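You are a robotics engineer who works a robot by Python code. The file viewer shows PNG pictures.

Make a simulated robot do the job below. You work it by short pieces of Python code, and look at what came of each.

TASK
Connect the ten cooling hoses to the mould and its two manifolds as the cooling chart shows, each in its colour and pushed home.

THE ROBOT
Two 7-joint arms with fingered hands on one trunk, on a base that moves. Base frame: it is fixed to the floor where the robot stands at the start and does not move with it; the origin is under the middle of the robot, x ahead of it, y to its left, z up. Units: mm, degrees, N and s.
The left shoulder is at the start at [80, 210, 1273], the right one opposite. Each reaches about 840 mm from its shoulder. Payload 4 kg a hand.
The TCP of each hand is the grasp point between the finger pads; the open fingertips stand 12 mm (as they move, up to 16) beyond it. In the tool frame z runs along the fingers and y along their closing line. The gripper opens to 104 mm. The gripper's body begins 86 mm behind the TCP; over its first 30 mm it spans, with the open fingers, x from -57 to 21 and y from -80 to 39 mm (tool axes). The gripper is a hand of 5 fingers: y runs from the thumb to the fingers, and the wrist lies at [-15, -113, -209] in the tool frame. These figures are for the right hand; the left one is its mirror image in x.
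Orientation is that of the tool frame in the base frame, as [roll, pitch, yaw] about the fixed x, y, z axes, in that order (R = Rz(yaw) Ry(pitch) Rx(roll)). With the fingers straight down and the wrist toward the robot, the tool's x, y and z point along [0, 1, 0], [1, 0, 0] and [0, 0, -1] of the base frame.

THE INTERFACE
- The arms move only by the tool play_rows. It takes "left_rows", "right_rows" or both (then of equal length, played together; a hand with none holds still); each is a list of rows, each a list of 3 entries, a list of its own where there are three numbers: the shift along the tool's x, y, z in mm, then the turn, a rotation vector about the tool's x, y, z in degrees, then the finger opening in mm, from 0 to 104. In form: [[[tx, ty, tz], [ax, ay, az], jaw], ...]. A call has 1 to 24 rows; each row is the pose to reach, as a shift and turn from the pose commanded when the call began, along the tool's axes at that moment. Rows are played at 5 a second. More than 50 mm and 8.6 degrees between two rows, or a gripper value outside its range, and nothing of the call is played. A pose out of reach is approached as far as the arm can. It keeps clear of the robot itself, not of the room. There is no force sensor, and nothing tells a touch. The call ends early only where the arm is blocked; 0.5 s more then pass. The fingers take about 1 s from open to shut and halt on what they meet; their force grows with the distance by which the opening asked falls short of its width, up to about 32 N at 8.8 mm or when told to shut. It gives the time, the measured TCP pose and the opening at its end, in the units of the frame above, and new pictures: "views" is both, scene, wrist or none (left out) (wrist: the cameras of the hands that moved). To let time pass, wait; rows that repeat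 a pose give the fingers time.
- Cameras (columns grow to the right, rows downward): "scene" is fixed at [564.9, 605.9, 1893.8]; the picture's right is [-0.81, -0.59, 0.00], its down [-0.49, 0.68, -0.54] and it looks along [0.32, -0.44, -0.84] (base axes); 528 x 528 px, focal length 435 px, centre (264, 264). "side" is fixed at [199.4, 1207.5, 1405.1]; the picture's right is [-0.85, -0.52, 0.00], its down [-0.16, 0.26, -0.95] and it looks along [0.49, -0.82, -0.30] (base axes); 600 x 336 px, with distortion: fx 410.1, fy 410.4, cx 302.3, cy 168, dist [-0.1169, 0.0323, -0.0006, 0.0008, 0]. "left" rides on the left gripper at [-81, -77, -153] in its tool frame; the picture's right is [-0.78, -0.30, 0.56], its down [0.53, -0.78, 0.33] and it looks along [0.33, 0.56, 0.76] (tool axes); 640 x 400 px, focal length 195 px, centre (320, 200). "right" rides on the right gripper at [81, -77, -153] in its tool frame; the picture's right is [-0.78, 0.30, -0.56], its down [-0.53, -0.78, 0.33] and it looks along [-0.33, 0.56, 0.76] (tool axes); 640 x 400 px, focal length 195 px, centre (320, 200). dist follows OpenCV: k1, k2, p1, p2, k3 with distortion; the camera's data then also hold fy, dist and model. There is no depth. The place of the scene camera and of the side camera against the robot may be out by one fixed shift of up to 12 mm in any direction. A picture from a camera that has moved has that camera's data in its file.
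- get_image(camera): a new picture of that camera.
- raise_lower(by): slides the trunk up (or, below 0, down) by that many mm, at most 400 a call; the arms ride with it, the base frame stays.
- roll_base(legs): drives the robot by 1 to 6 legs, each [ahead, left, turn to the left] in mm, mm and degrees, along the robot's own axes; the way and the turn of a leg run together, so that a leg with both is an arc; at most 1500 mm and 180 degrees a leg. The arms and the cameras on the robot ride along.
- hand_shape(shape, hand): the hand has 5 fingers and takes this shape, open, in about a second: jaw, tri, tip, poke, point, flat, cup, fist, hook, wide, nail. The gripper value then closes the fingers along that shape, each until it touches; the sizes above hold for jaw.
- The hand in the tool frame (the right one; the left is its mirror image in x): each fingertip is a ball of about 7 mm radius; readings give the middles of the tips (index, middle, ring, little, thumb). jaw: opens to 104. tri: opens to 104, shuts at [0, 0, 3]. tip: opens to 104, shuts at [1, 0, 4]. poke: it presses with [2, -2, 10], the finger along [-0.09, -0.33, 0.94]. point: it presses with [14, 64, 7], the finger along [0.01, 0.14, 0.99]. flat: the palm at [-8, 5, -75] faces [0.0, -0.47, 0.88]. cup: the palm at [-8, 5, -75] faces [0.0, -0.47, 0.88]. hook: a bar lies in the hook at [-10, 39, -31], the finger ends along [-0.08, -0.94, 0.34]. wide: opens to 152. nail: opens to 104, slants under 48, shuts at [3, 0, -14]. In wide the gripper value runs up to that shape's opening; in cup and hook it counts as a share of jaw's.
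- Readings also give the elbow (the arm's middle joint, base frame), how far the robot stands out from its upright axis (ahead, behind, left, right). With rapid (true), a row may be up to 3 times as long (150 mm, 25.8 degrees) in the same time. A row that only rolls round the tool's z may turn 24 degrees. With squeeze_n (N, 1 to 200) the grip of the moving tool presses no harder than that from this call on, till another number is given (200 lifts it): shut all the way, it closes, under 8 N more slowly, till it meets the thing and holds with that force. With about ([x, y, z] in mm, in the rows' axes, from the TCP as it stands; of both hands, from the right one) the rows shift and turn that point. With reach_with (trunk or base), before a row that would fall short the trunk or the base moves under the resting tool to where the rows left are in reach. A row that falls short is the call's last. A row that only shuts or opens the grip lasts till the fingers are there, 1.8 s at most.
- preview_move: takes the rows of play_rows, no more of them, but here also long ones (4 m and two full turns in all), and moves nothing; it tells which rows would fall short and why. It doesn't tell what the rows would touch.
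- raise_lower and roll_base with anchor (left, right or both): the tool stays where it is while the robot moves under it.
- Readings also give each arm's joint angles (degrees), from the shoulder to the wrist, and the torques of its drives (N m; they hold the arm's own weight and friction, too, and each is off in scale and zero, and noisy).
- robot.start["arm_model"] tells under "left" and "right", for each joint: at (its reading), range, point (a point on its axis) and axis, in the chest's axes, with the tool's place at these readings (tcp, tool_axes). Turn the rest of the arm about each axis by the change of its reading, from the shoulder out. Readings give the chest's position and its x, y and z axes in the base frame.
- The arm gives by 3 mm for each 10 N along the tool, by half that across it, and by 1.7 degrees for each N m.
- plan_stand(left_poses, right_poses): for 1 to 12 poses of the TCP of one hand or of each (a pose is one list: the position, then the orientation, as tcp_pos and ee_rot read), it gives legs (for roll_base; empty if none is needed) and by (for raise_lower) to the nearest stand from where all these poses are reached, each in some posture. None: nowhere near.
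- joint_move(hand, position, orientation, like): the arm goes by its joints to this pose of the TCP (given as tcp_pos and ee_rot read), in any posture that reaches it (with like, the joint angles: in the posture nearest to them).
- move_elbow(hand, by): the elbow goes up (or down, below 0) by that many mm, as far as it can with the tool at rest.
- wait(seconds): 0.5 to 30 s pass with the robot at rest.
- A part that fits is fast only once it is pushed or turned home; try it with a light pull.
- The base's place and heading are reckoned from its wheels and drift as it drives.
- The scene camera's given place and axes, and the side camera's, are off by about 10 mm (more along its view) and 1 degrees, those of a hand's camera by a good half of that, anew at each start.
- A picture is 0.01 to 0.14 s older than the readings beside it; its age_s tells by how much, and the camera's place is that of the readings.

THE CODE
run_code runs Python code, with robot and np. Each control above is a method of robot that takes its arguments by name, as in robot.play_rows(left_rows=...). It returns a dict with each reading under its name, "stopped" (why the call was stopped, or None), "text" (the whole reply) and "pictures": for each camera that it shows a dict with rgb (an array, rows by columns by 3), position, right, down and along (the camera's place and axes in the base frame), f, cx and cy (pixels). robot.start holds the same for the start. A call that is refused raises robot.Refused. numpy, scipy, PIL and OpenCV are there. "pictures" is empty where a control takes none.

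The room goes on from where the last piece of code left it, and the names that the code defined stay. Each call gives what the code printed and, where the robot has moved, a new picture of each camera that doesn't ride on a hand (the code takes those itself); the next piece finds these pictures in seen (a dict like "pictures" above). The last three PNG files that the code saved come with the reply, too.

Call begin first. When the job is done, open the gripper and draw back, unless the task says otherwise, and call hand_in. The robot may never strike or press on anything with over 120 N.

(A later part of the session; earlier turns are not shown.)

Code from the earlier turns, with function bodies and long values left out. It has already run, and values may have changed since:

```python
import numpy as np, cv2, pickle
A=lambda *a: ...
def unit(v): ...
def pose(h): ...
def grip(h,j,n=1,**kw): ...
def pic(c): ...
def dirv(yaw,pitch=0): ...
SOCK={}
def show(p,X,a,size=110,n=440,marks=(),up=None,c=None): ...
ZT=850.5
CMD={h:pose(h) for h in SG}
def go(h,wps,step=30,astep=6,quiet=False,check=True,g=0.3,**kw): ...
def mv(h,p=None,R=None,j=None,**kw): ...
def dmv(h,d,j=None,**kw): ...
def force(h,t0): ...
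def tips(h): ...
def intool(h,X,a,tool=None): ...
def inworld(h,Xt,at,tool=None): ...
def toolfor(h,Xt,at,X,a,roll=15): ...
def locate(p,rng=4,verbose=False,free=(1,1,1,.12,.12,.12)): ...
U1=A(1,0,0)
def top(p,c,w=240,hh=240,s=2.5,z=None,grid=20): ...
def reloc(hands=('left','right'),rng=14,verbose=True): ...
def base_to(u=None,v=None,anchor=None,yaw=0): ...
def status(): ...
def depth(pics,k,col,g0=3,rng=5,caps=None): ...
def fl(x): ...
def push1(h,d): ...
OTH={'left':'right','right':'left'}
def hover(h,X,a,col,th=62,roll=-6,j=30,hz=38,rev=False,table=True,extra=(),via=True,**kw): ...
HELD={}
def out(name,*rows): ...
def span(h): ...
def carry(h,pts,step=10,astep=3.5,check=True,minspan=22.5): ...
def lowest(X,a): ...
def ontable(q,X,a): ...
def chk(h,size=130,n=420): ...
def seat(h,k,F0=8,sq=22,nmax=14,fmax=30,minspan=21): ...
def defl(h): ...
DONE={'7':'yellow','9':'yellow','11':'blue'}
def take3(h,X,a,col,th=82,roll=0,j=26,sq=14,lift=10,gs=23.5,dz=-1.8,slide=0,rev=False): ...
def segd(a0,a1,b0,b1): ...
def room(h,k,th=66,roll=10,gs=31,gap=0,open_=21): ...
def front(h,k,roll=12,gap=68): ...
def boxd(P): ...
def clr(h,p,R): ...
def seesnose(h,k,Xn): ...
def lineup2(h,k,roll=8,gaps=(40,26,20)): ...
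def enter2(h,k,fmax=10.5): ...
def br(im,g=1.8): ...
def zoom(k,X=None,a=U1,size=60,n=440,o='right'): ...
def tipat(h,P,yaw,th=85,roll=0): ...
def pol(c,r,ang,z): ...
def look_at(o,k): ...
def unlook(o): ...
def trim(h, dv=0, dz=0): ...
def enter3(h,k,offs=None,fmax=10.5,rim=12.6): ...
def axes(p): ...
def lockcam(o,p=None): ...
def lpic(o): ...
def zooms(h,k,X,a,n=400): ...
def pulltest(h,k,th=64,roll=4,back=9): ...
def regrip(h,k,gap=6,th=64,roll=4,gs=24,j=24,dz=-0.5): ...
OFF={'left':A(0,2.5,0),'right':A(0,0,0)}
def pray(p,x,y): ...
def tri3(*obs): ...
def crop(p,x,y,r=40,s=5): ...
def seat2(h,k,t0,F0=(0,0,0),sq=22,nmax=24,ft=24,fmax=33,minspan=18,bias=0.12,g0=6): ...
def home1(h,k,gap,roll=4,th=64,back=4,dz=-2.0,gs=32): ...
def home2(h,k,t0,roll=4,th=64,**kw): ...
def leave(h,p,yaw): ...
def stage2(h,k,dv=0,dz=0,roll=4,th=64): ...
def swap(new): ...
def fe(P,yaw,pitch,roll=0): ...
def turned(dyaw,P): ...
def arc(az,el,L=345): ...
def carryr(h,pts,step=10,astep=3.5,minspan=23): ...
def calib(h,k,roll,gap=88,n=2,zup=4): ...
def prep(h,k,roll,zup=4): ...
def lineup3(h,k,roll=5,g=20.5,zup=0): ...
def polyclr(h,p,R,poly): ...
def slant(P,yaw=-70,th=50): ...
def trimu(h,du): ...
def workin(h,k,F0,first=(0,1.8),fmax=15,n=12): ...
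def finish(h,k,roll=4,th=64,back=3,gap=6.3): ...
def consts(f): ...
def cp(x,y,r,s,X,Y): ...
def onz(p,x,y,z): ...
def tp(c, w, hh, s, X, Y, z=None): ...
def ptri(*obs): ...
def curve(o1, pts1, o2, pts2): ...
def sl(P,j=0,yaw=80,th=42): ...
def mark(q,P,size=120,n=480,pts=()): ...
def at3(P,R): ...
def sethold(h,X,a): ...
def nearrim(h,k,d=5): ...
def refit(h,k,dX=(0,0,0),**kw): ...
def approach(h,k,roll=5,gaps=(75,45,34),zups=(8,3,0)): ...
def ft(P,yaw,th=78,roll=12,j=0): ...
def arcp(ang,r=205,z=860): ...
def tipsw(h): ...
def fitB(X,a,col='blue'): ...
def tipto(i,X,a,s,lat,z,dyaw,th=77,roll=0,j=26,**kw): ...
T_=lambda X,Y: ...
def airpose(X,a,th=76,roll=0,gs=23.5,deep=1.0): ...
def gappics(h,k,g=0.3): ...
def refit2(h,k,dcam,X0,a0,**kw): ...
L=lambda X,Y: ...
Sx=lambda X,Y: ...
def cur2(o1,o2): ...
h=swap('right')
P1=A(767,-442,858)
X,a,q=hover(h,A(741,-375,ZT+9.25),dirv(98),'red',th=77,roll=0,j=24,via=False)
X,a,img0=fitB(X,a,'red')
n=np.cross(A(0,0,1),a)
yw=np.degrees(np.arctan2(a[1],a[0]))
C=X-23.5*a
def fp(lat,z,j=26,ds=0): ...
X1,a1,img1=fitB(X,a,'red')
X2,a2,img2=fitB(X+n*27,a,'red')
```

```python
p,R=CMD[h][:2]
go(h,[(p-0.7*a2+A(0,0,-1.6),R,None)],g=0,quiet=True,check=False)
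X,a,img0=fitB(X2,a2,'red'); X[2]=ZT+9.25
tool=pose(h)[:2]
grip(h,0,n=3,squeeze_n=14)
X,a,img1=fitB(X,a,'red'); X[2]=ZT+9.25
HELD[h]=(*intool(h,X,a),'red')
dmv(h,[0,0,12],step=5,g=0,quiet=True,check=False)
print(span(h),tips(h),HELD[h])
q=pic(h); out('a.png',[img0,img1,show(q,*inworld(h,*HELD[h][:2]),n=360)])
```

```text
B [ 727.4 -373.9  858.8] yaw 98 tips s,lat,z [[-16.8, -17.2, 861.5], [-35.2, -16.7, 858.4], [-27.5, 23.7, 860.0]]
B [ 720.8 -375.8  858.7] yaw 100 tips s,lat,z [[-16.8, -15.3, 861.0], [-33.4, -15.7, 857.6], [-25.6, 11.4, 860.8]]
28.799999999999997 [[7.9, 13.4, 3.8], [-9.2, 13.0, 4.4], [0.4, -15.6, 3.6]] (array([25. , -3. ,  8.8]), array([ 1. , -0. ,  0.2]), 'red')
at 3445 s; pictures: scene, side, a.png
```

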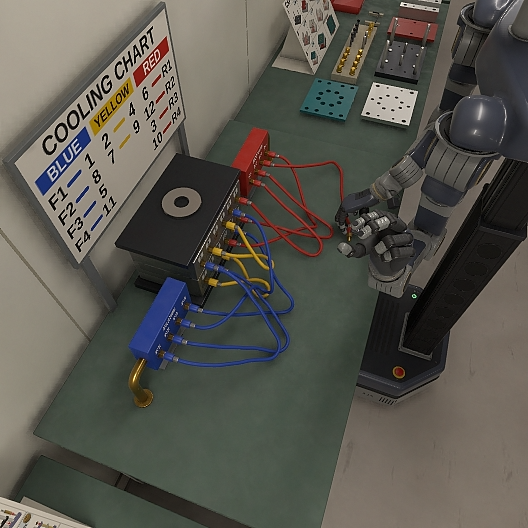

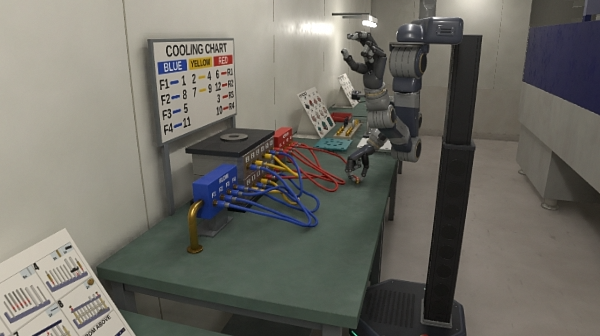

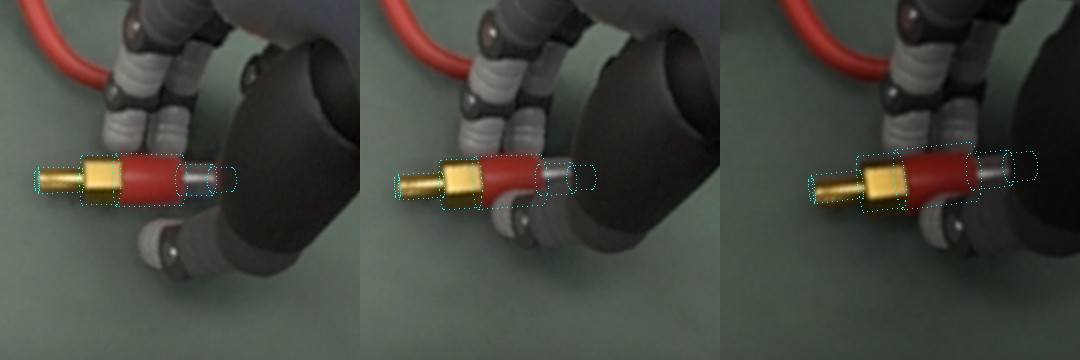

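```python
k='3'; print(SOCK[k])
carry(h,[(A(722,-385,910),dirv(98),0),(A(735,-400,980),dirv(92),0),(A(770,-400,1040),dirv(80),0)],minspan=23.5,step=10,astep=4)
base_to(478,-300,anchor=h)
print(span(h),pose(h)[0])
carry(h,[(A(800,-340,1055),dirv(70),0),(A(830,-280,1065),dirv(55),0)],minspan=23.5,step=10,astep=4)
q=pic(h); out('a.png',[show(q,*inworld(h,*HELD[h][:2]),n=400),q['rgb']])
```

```text
[1047.7 -163.2  996.4]
   spans [28.8, 28.2, 28.6] at [ 768.2 -427.2 1042.3] q [ -80.    8.   13.  123.  -36. -105.   64.]
base [ 473.  -343.    -0.5] None
28.25 [ 768.2 -430.  1043.7]
   spans [28.2, 28.2] at [ 817.8 -301.4 1069.9] q [ -78.   24.   17.  110.  -51. -114.   72.]
at 3457 s; pictures: scene, side, a.png
```

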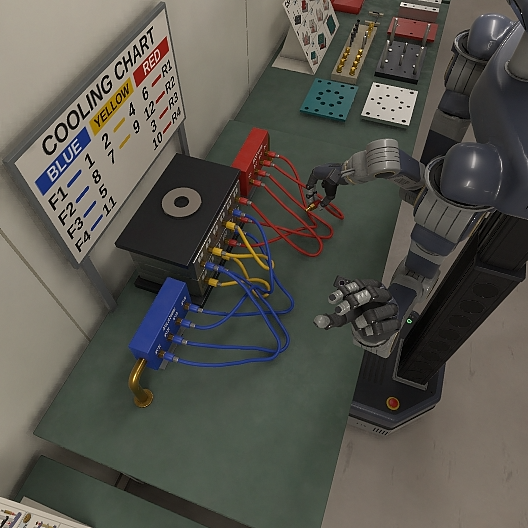

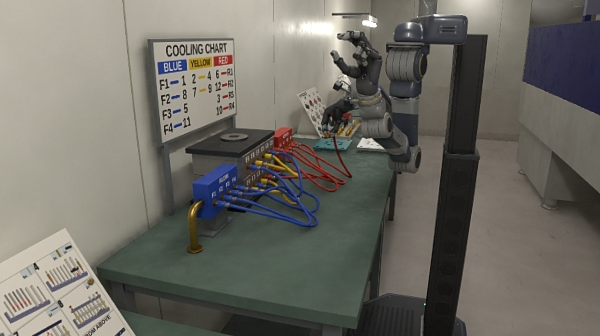

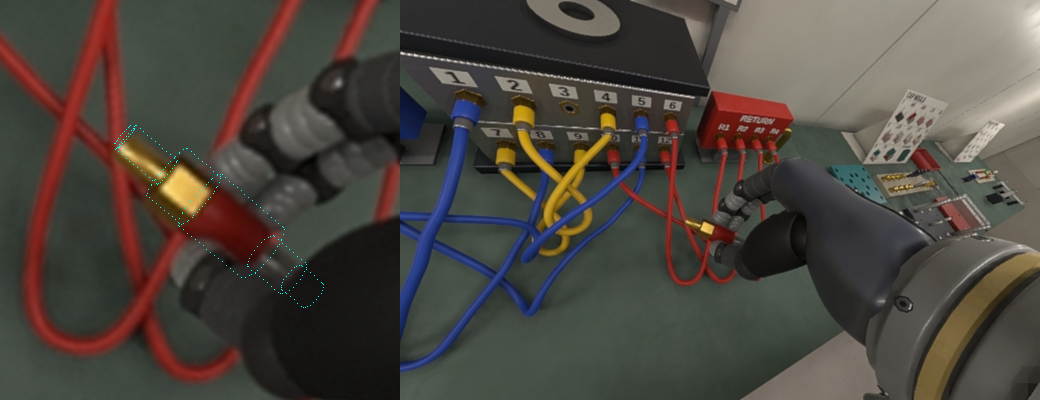

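```python
carry(h,[(A(850,-270,1065),dirv(35),0)],minspan=23.5,step=10,astep=4)
base_to(478,-133,anchor=h)
print(span(h),pose(h)[0]); status()
reloc((h,))
```

```text
spans [28.2] at [ 830.1 -285.7 1067.8] q [ -86.   35.   30.   96.  -65. -116.   85.]
base [ 481.3 -139.     0.1] None
27.15 [ 830.4 -287.2 1066.9]
right [ 830.4 -287.2 1066.9] q [ -81.    8.   46.  132.  -48. -114.   65.] elbow [ 549.8 -316.  1035.5]
left [ 702.9  375.6 1389.1] q [ 71.  -5.   3. 121. -10.  41.  34.] elbow [ 543.    32.5 1039. ]
reloc [9] [1.36, 2.11, 0.05]
reloc [9] [0.03, -0.01, 0.0]
at 3464 s; pictures: scene, side
```

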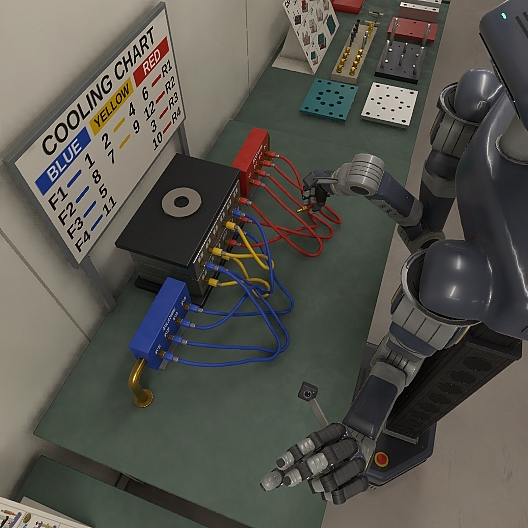

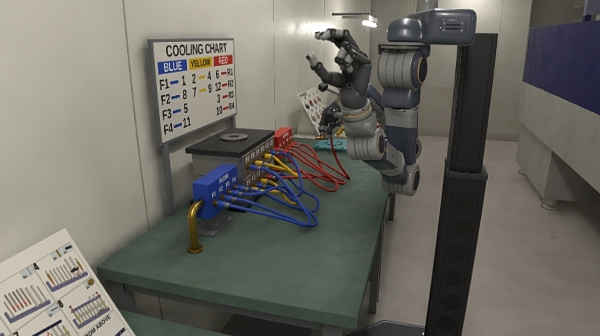

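```python
carry(h,[(A(890,-225,1065),dirv(20),0),(A(930,-180,1058),dirv(5),0),(SOCK[k]+A(-92,0,52),U1,0)],minspan=23.5,step=10,astep=4)
look_at(OTH[h],k); lockcam(OTH[h]); OFF[h]=np.zeros(3)
X,a,ims=refit(h,k,sigX=4,siga=9)
q=pic(h); qq=locate(q); print('own cam loc-raw',(qq['position']-q['position']).round(2),qq['nlab'],tips(h))
for r in (-4,-2,0,2,4): print(r,room(h,k,roll=r,open_=19.5))
out('a.png',ims,[q['rgb'],lpic(OTH[h])['rgb']])
```

```text
spans [26.9, 27.4, 27.2] at [ 929.4 -163.5 1053.3] q [ -78.   54.   60.   80.  -88. -103.   99.]
   lock left [-0.  -0.2  1. ] [-0.1 -0.   0. ]
plug [ 952.9 -162.9 1045.5] yaw 4.3 pitch -0.9 cost 4768.9
   real-model [-2.9 -1.8 -4.8] tip [-79.4   1.5  48.9] [0.997, 0.075, -0.016]
own cam loc-raw [-0.9  0.7  0.7] 5 [[9.2, 10.1, 3.0], [-8.9, 13.3, 3.3], [-0.1, -15.5, 3.4]]
-4 {'2': 2.8, '4': 4.2}
-2 {'2': 3.8, '4': 3.2}
0 {'2': 4.8, '4': 2.2}
2 {'2': 5.9, '4': 1.3}
4 {'2': 6.9, '4': 0.5}
at 3471 s; pictures: scene, side, a.png
```

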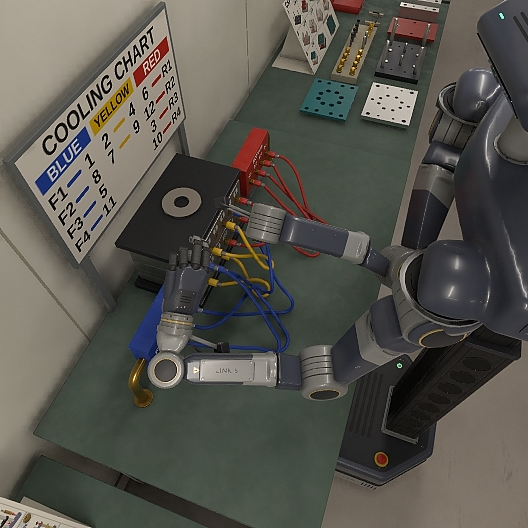

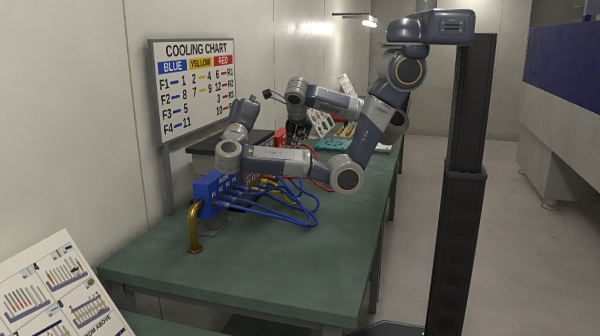

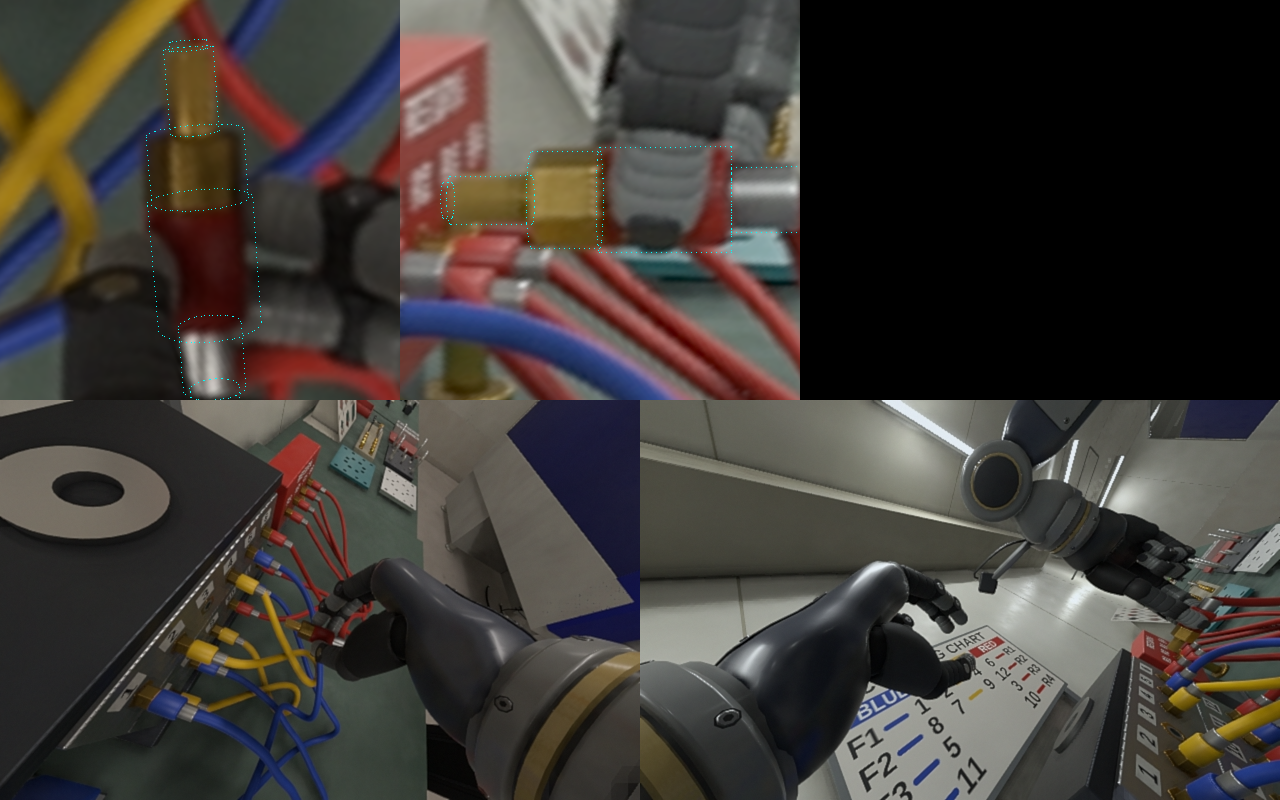

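```python
sethold(h,X,a); roll=-2
X,a,ims,ok=approach(h,k,roll,gaps=(58,31),zups=(40,20))
q=pic(h); qq=locate(q); print('own cam loc-raw',(qq['position']-q['position']).round(2),qq['nlab'],ok,span(h))
out('a.png',ims+[show(q,SOCK['2']-0.3*U1,U1,size=130,n=400,c=SOCK[k]-15*U1),show(q,SOCK['4']-0.3*U1,U1,size=130,n=400,c=SOCK[k]-15*U1)])
```

```text
plug [ 990.7 -158.5 1041.1] yaw -6.8 pitch -3.2 cost 3242.2
   real-model [-0.7  4.5  4.6] tip [-41.7   2.9  43.8] [0.991, -0.119, -0.056]
big change
own cam loc-raw [0. 0. 0.] 1 False 26.25
at 3473 s; pictures: scene, side, a.png
```

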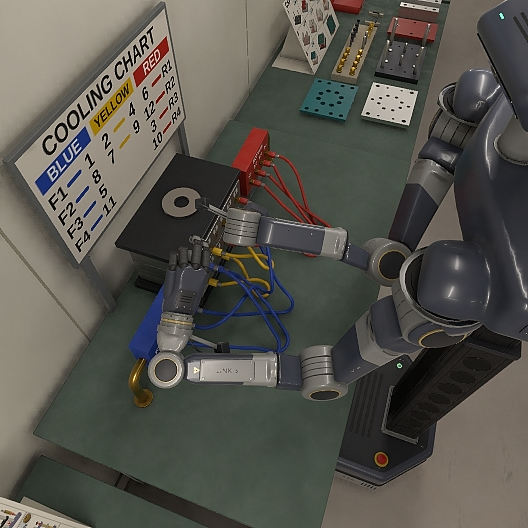

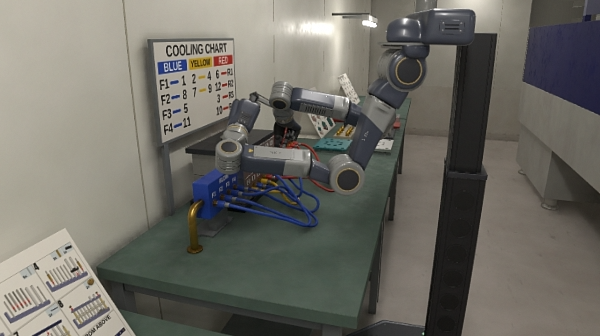

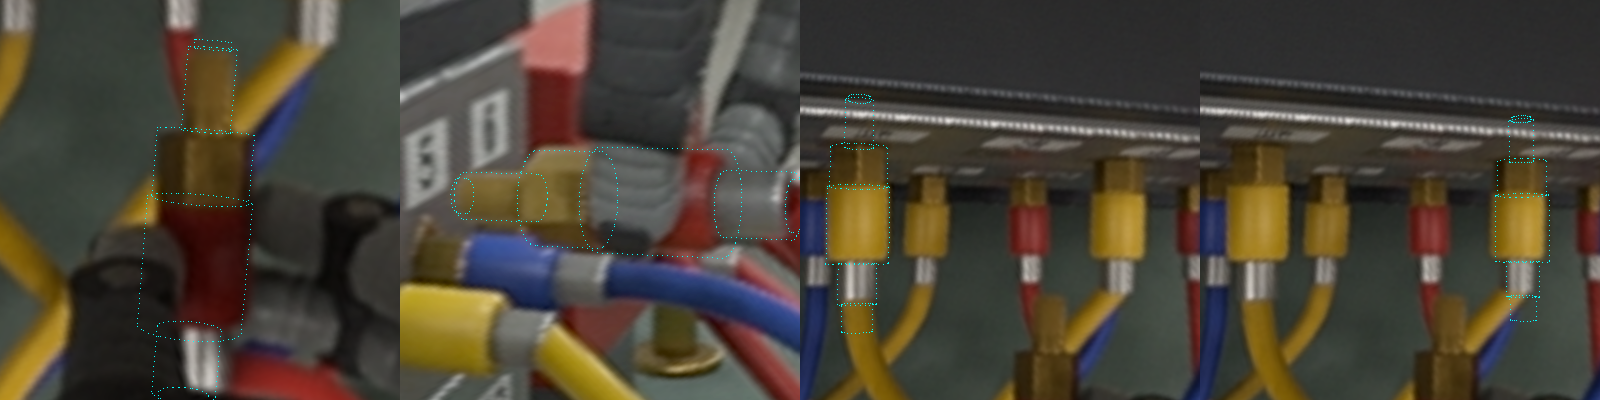

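```python
print(tips(h))
a=unit(A(1,-0.05,-0.04)); X,a,ims0=refit2(h,k,(0,0,0),X,a,sigX=3,siga=2)
sethold(h,X,a)
p,R=toolfor(h,*HELD[h][:2],SOCK[k]+A(-36,0,20),U1,roll); mv(h,p,R,step=8,astep=3,quiet=True)
X,a,ims=refit(h,k,sigX=3,siga=3); print(span(h),tips(h))
out('a.png',ims0[:2]+ims)
```

```text
[[8.2, 12.0, 4.2], [-8.9, 13.3, 3.3], [0.5, -13.6, 3.0]]
plug [ 990.7 -158.6 1041.1] yaw -7.3 pitch -3.2 cost 3192.4
   tip [-41.7   2.6  43.9] [0.99, -0.127, -0.055]
plug [1013.5 -164.4 1015.7] yaw 3.1 pitch 0.0 cost 3079.1
   real-model [ 1.1 -0.5 -1.5] tip [-18.7  -0.3  19.3] [0.999, 0.054, 0.001]
26.25 [[8.2, 12.0, 4.2], [-8.9, 13.3, 3.3], [0.5, -13.6, 3.0]]
at 3475 s; pictures: scene, side, a.png
```

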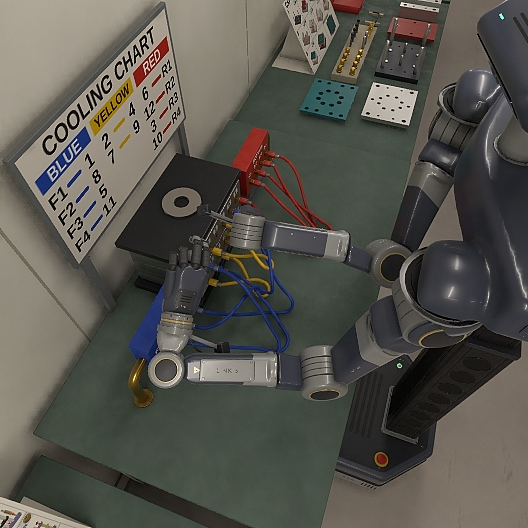

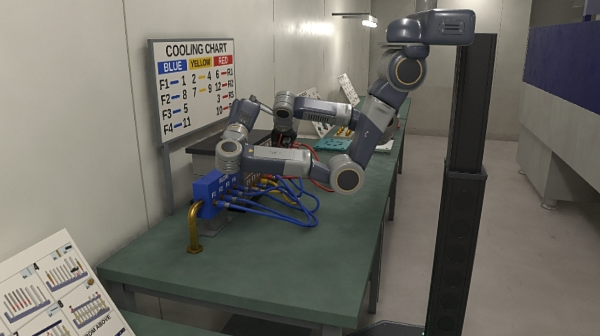

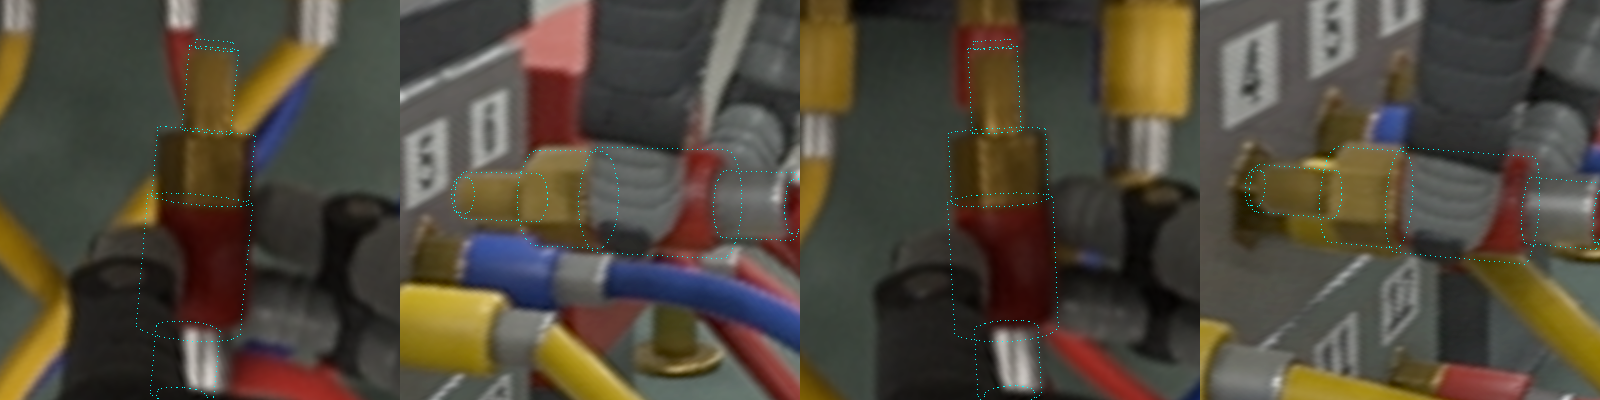

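```python
tip=X+15.5*a; a=unit(A(1,0.07,0)); sethold(h,tip-15.5*a,a)
p,R=toolfor(h,*HELD[h][:2],SOCK[k]-26*U1,U1,roll); mv(h,p,R,step=6,astep=3,quiet=True)
X,a,ims0=refit(h,k,sigX=2,siga=3)
ims=nearrim(h,k); print(tips(h))
out('a.png',ims0,ims)
```

```text
plug [1022.  -162.5 1000.2] yaw -0.8 pitch 0.3 cost 5831.6
   real-model [0.6 1.3 2.7] tip [-10.2   0.6   3.9] [1.0, -0.014, 0.004]
   tip [-4.8  0.1  0.2] span 26.25
[[8.2, 12.0, 4.2], [-8.9, 13.3, 3.3], [0.5, -13.6, 3.0]]
at 3477 s; pictures: scene, side, a.png
```

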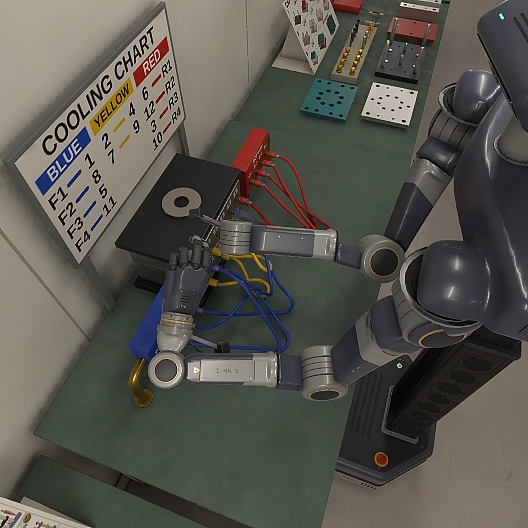

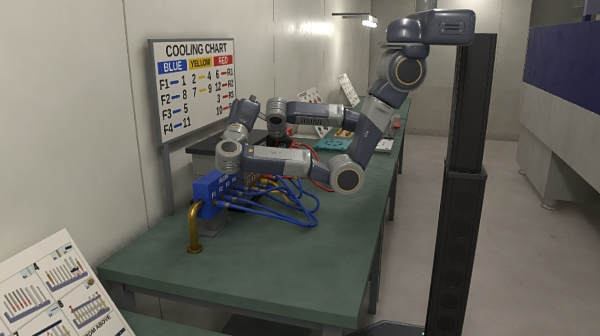

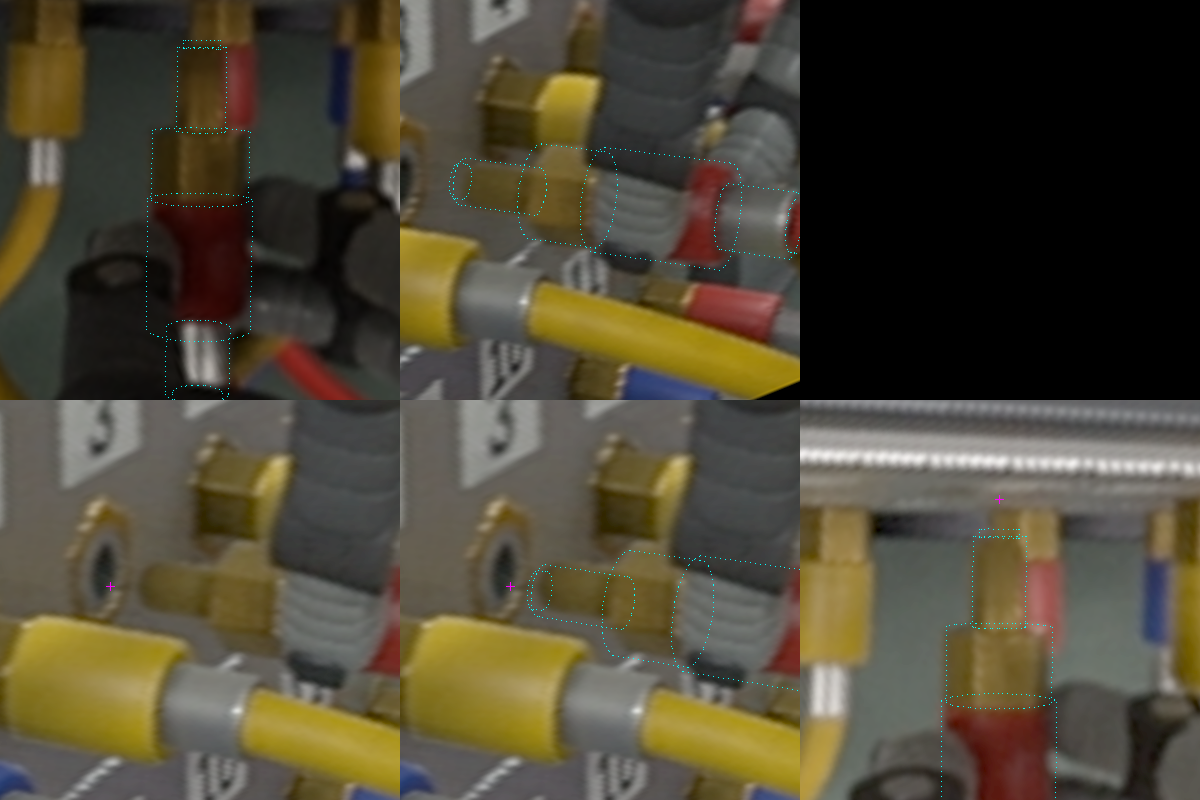

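```python
lockcam(OTH[h])
trimu(h,-1.5); trim(h,0,-1.6)
ims=nearrim(h,k,d=4); print(tips(h))
q=pic(h)
out('a.png',ims,[show(q,SOCK['2']-0.3*U1,U1,size=130,n=400,c=SOCK[k]-15*U1),show(q,SOCK['4']-0.3*U1,U1,size=130,n=400,c=SOCK[k]-15*U1)])
```

```text
lock left [-0.9 -0.3 -0.6] [ 0.  0. -0.]
   tip [-2.3 -0.5 -0.7] span 26.25
[[8.2, 12.0, 4.2], [-8.9, 13.3, 3.3], [0.5, -13.6, 3.0]]
at 3478 s; pictures: scene, side, a.png
```

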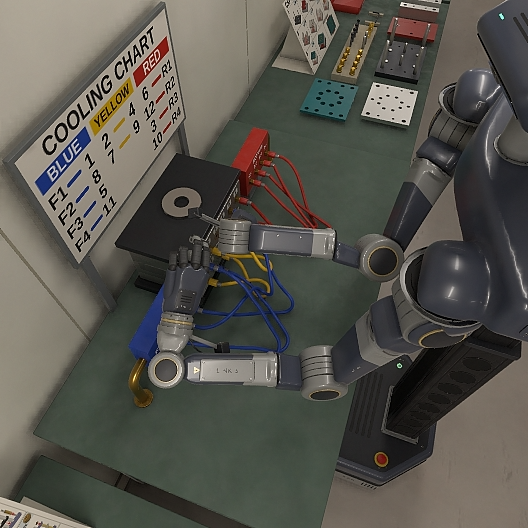

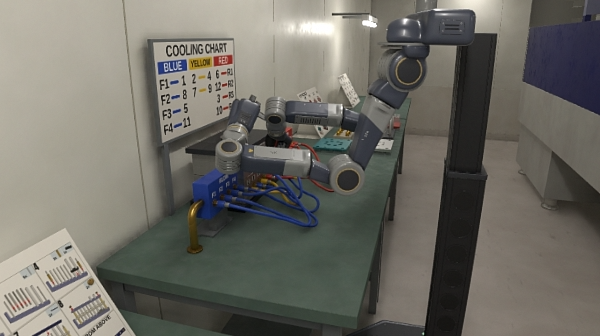

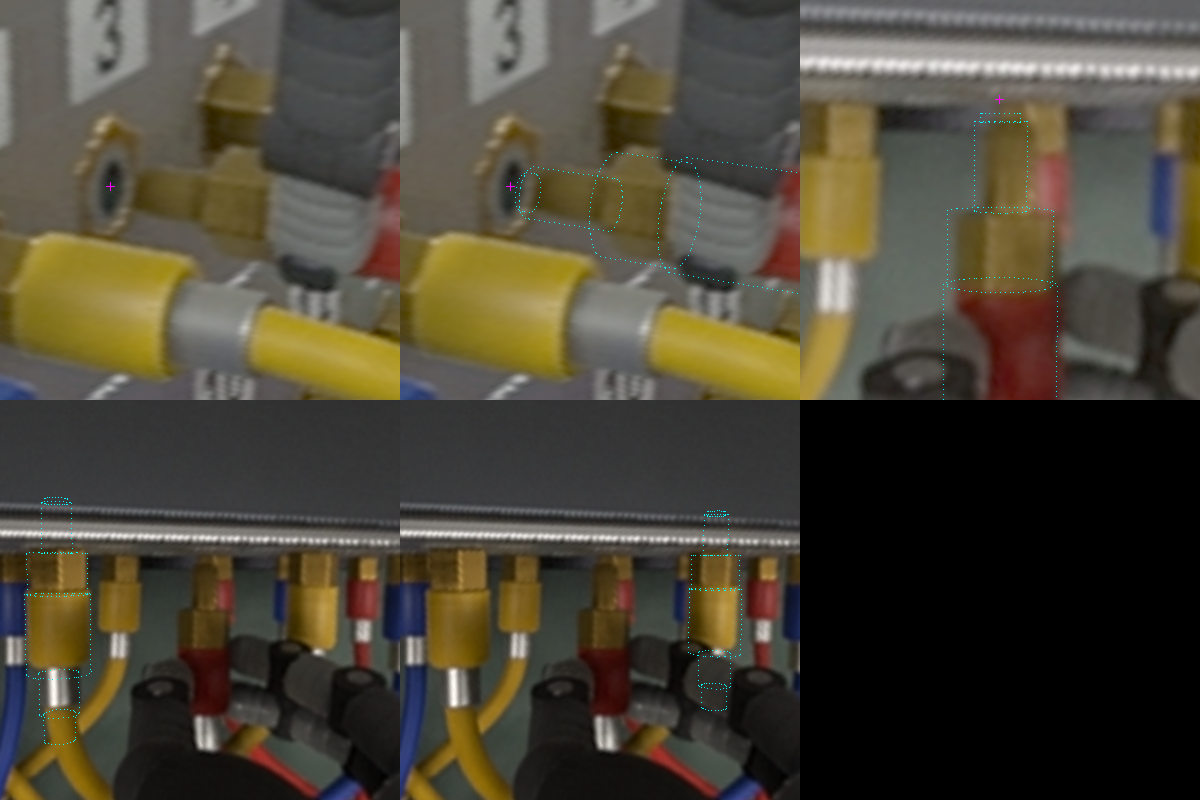

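```python
trimu(h,-1.2); trim(h,-1.1,0.3)
g=enter3(h,k); print(g)
out('a.png',gappics(h,k,g if g else 18)); print(fl(depth([lpic(OTH[h])],k,'red',7,7)))
```

```text
try [0. 0.] 17.4(1.4,-0.4)F2 16.5(-0.3,1.8)F0 14.0(0.6,-1.5)F1 12.6(-1.1,-1.3)F1 11.4(-1.0,1.7)F5
   enter 9:F[7, 0, -1] s27 9:F[9, 0, -2] s27 6:F[7, 0, -1] s27 5:F[10, 0, -1] s27 4:F[12, 0, -1] s26
3.5410386291414397
[[7.8, 12.8]]
at 3487 s; pictures: scene, side, a.png
```

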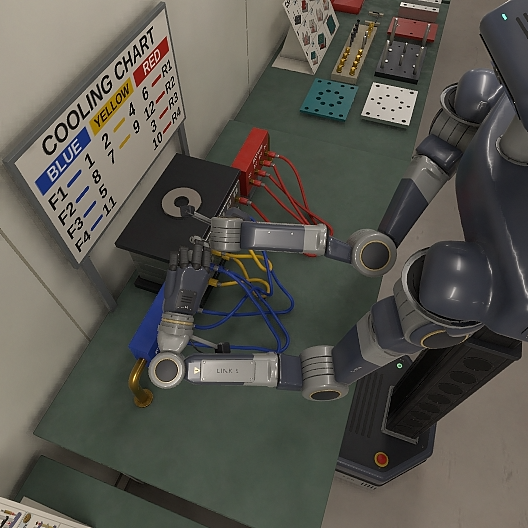

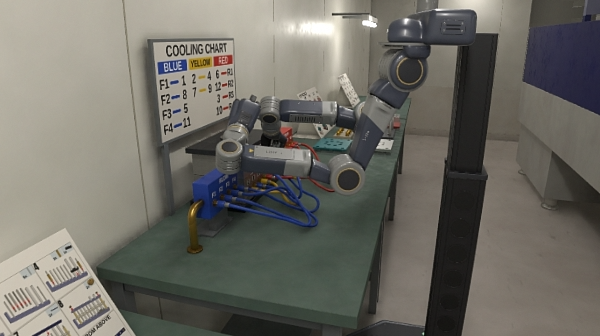

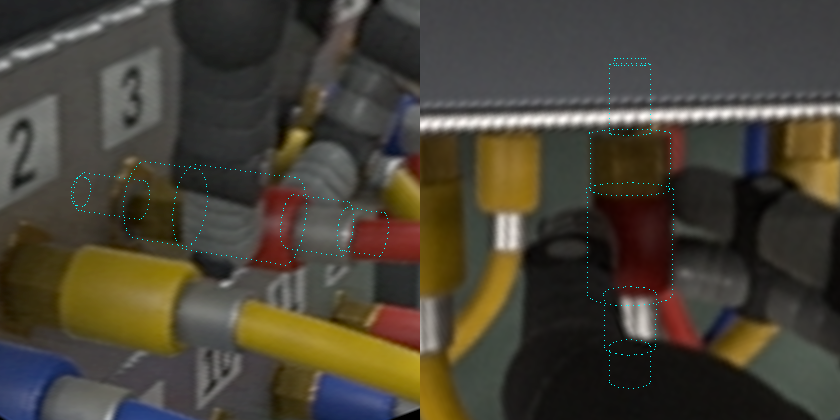

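```python
t0,ims=home1(h,k,5.5,roll=-2,th=64,back=3,gs=28)
out('a.png',ims)
```

```text
regrip off [ 2.1 -2.1  0. ] err [ 1.6  0.3 -1.3]
   span 26.6 [[9.1, 12.9, 3.6], [-8.9, 12.1, 5.0], [0.0, -14.1, 3.4]] [-0.4  0.7  0. ] [[9.0, 8.0], [4.2, 5.8]]
at 3494 s; pictures: scene, side, a.png
```

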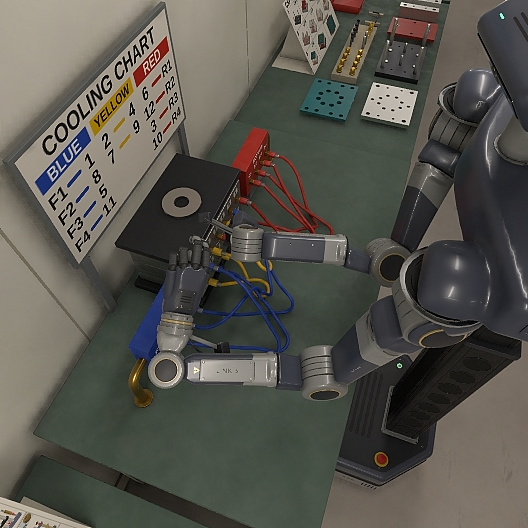

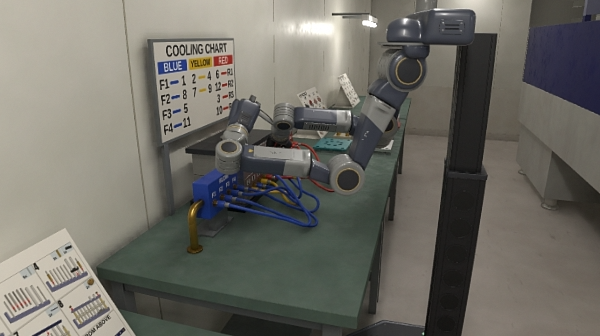

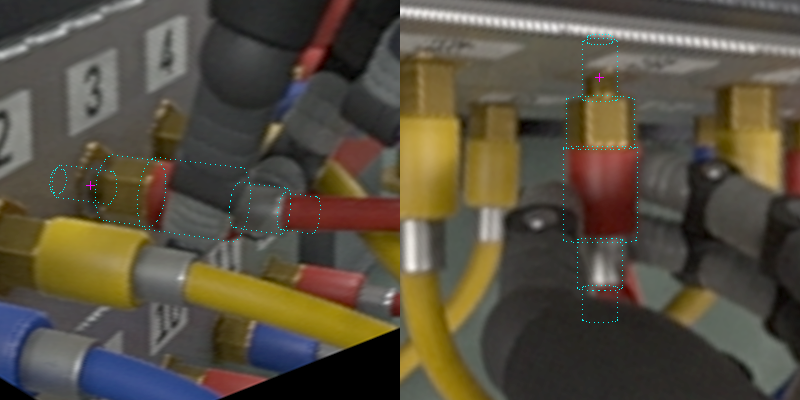

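```python
r=seat2(h,k,t0); print(r[:2])
out('a.png',gappics(h,k))
```

```text
seat 7.2:F[4, 1, -1] s23 t0 | 9.0:F[9, 0, -1] s23 t-1 | 9.0:F[12, 0, -1] s23 t-1 | 9.2:F[15, 0, -1] s22 t-1 | 7.0:F[19, 1, -3] s24 t-3 | 6.5:F[20, 1, -1] s24 t-4 | 6.8:F[21, 2, -2] s22 t-4 | 6.5:F[23, 3, -2] s22 t-4 | 6.5:F[24, 3, -3] s23 t-4 | 7.5:F[25, 3, -3] s23 t-4 | 7.5:F[24, 3, 1] s23 t-4 | 7.5:F[26, 3, 1] s23 t-4 | 7.8:F[25, 5, 0] s23 t-5 | 6.5:F[27, 5, -1] s23 t-5 | 6.5:F[26, 2, 0] s23 t-5 | 6.8:F[28, 1, -2] s22 t-5 | 6.5:F[27, 4, -3] s22 t-5 | 6.5:F[31, 3, -4] s23 t-7 | 6.5:F[28, 3, 0] s23 t-7 | 6.8:F[31, 3, -1] s23 t-7 | 7.5:F[31, 5, -2] s23 t-6 | 7.5:F[32, 3, -2] s22 t-6 | 4.8:F[29, 5, -3] s22 t-6 | 4.8:F[32, 2, -4] s22 t-6 cum [3.5 1. ]
(np.float64(2.0999999999999996), array([32.5,  2.4, -3.9]))
at 3506 s; pictures: scene, side, a.png
```

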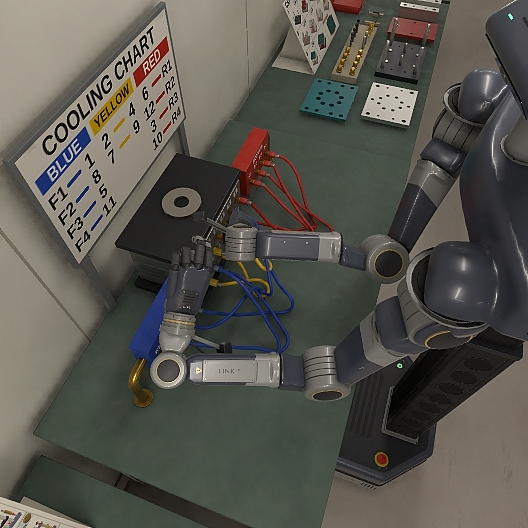

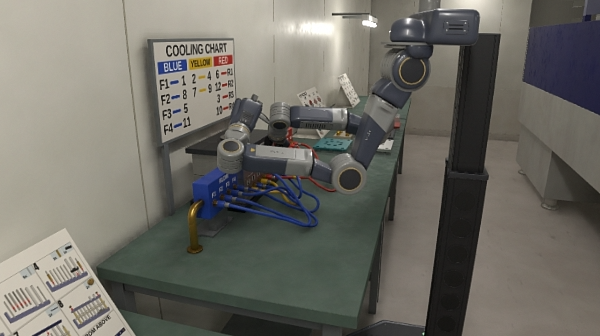

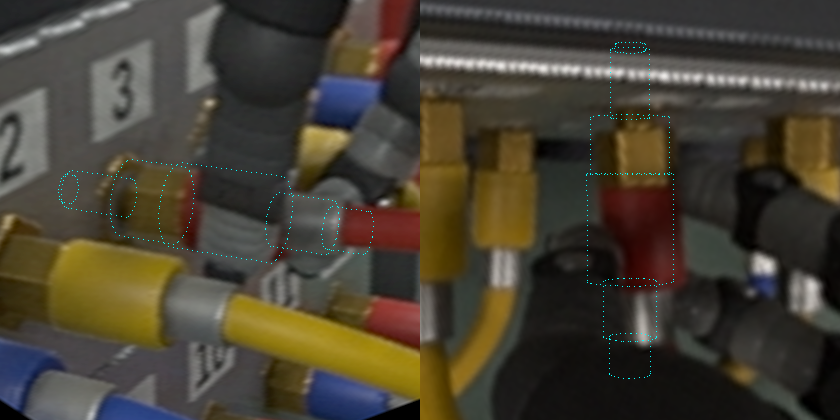

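```python
log=[]; print(tips(h))
for w in [(0,1.3,0.3),(0,1.3,0.3),(0.6,1.0,0)]:
    push1(h,w); F=force(h,t0); d=fl(depth([lpic(OTH[h])],k,'red',3,7))[0]
    log.append('%s F%s s%.0f t%.0f'%(d,F.round(0).tolist(),span(h),tips(h)[2][0]))
    if span(h)<17 or F[0]<12: break
print('\n'.join(log))
out('a.png',gappics(h,k))
```

```text
[[10.4, 13.7, 3.3], [-15.3, 10.5, 2.8], [-5.5, -10.3, 0.6]]
[6.2, 4.8] F[31.0, 5.0, -2.0] s22 t-6
[3.0, 1.5] F[25.0, 6.0, -1.0] s22 t-4
[3.5, 1.8] F[27.0, 6.0, -0.0] s23 t-4
at 3507 s; pictures: scene, side, a.png
```

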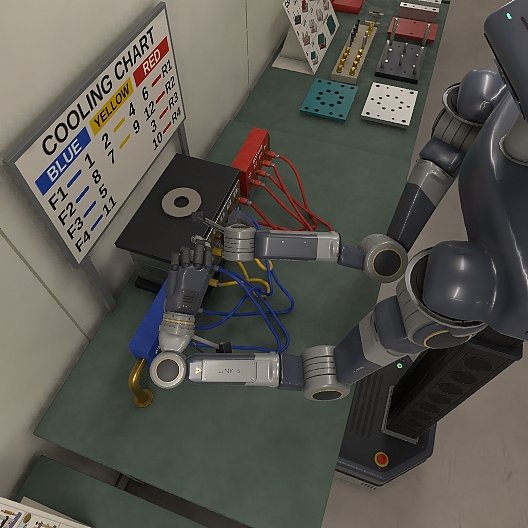

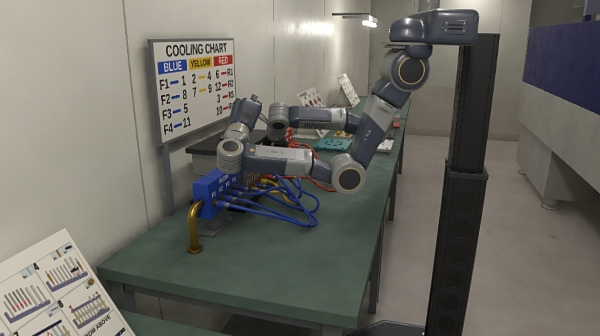

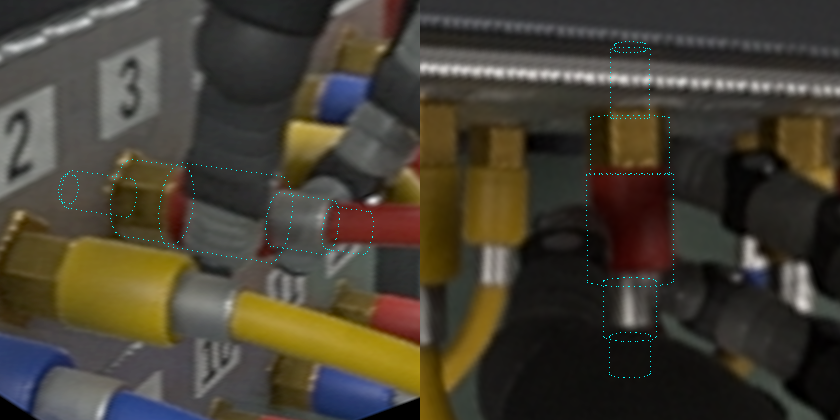

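```python
for w in [(1.2,0,0),(1.0,0,-0.6)]:
    push1(h,w); F=force(h,t0); print(F,fl(depth([lpic(OTH[h])],k,'red',2,7))[0],span(h))
i1=gappics(h,k)
push1(h,[-4,-3,0])
ims=pulltest(h,k,th=64,roll=-2,back=0.42*F[0]-3)
out('a.png',i1,gappics(h,k)); print(len(DONE))
```

```text
[29.1  6.1 -1.9] [2.2, 0.5] 22.7
[30.6  4.8 -2. ] [2.0, 0.2] 22.7
   regrip off [ 2.1 -1.2  0. ] err [ 0.1 -1.7  0.2]
   pull F[-9, 2, 2] F[-12, 3, 3] span 26.6
   gap [[-0.2, 0.0], [-1.5, 0.0]] labels 3 1
20
at 3520 s; pictures: scene, side, a.png
```

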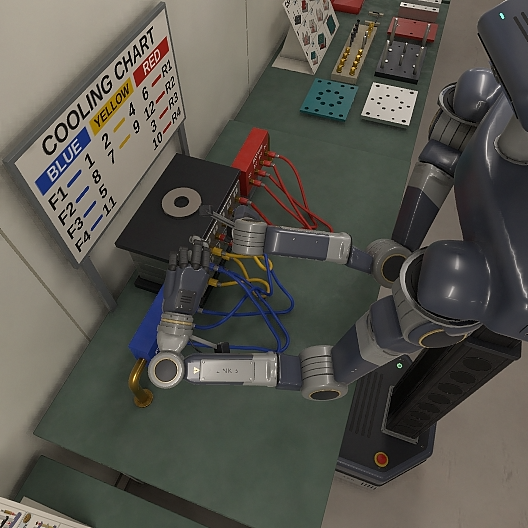

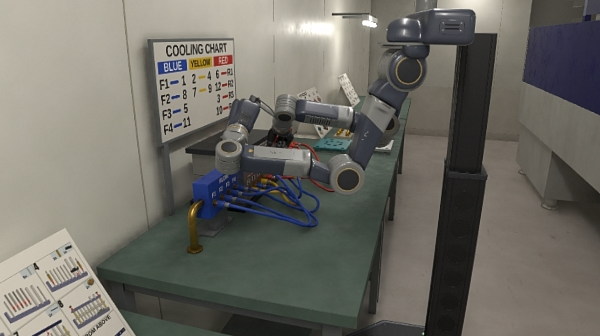

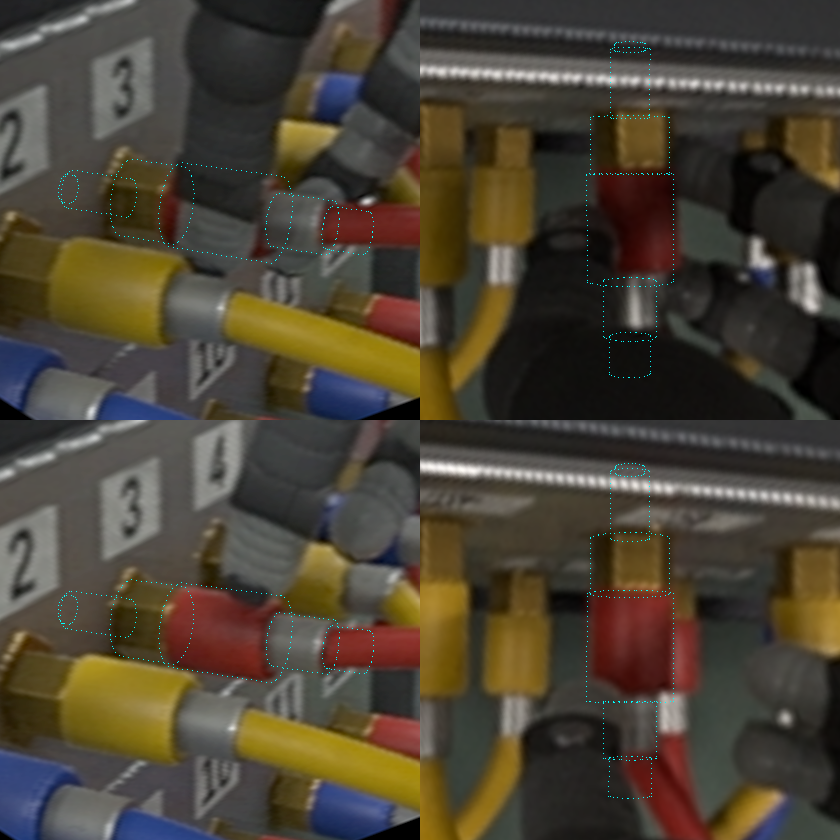

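```python
leave(h,(900,-200,1110),0)
reloc((h,))
print({k_:(v.round(1).tolist(),DONE[k_]) for k_,v in SOCK.items()})
q=locate(pic(h)); print(q['position'],q['nlab'])
out('a.png',[cv2.resize(q['rgb'],None,fx=2,fy=2,interpolation=cv2.INTER_CUBIC)])
```

```text
reloc [6] [-2.87, 0.99, 0.09]
reloc [6] [-0.01, 0.02, -0.0]
{'1': ([1047.9, -71.5, 996.4], 'blue'), '7': ([1047.9, -71.5, 916.5], 'yellow'), '2': ([1047.8, -117.4, 996.4], 'yellow'), '8': ([1047.8, -117.4, 916.5], 'blue'), '3': ([1047.7, -163.2, 996.4], 'red'), '9': ([1047.7, -163.2, 916.5], 'yellow'), '4': ([1047.7, -209.1, 996.4], 'yellow'), '10': ([1047.7, -209.1, 916.5], 'red'), '5': ([1047.6, -255.0, 996.4], 'blue'), '11': ([1047.6, -255.0, 916.5], 'blue'), '6': ([1047.5, -300.8, 996.4], 'red'), '12': ([1047.5, -300.8, 916.5], 'red'), 'F1': ([1048.3, 169.4, 961.0], 'blue'), 'R1': ([1047.3, -409.5, 961.0], 'red'), 'F2': ([1048.2, 125.4, 961.0], 'blue'), 'R2': ([1047.2, -453.5, 961.0], 'red'), 'F3': ([1048.2, 81.4, 961.0], 'blue'), 'R3': ([1047.2, -497.5, 961.0], 'red'), 'F4': ([1048.1, 37.4, 961.0], 'blue'), 'R4': ([1047.1, -541.5, 961.0], 'red')}
[ 942.4 -117.8 1276.7] 6
at 3524 s; pictures: scene, side, a.png
```

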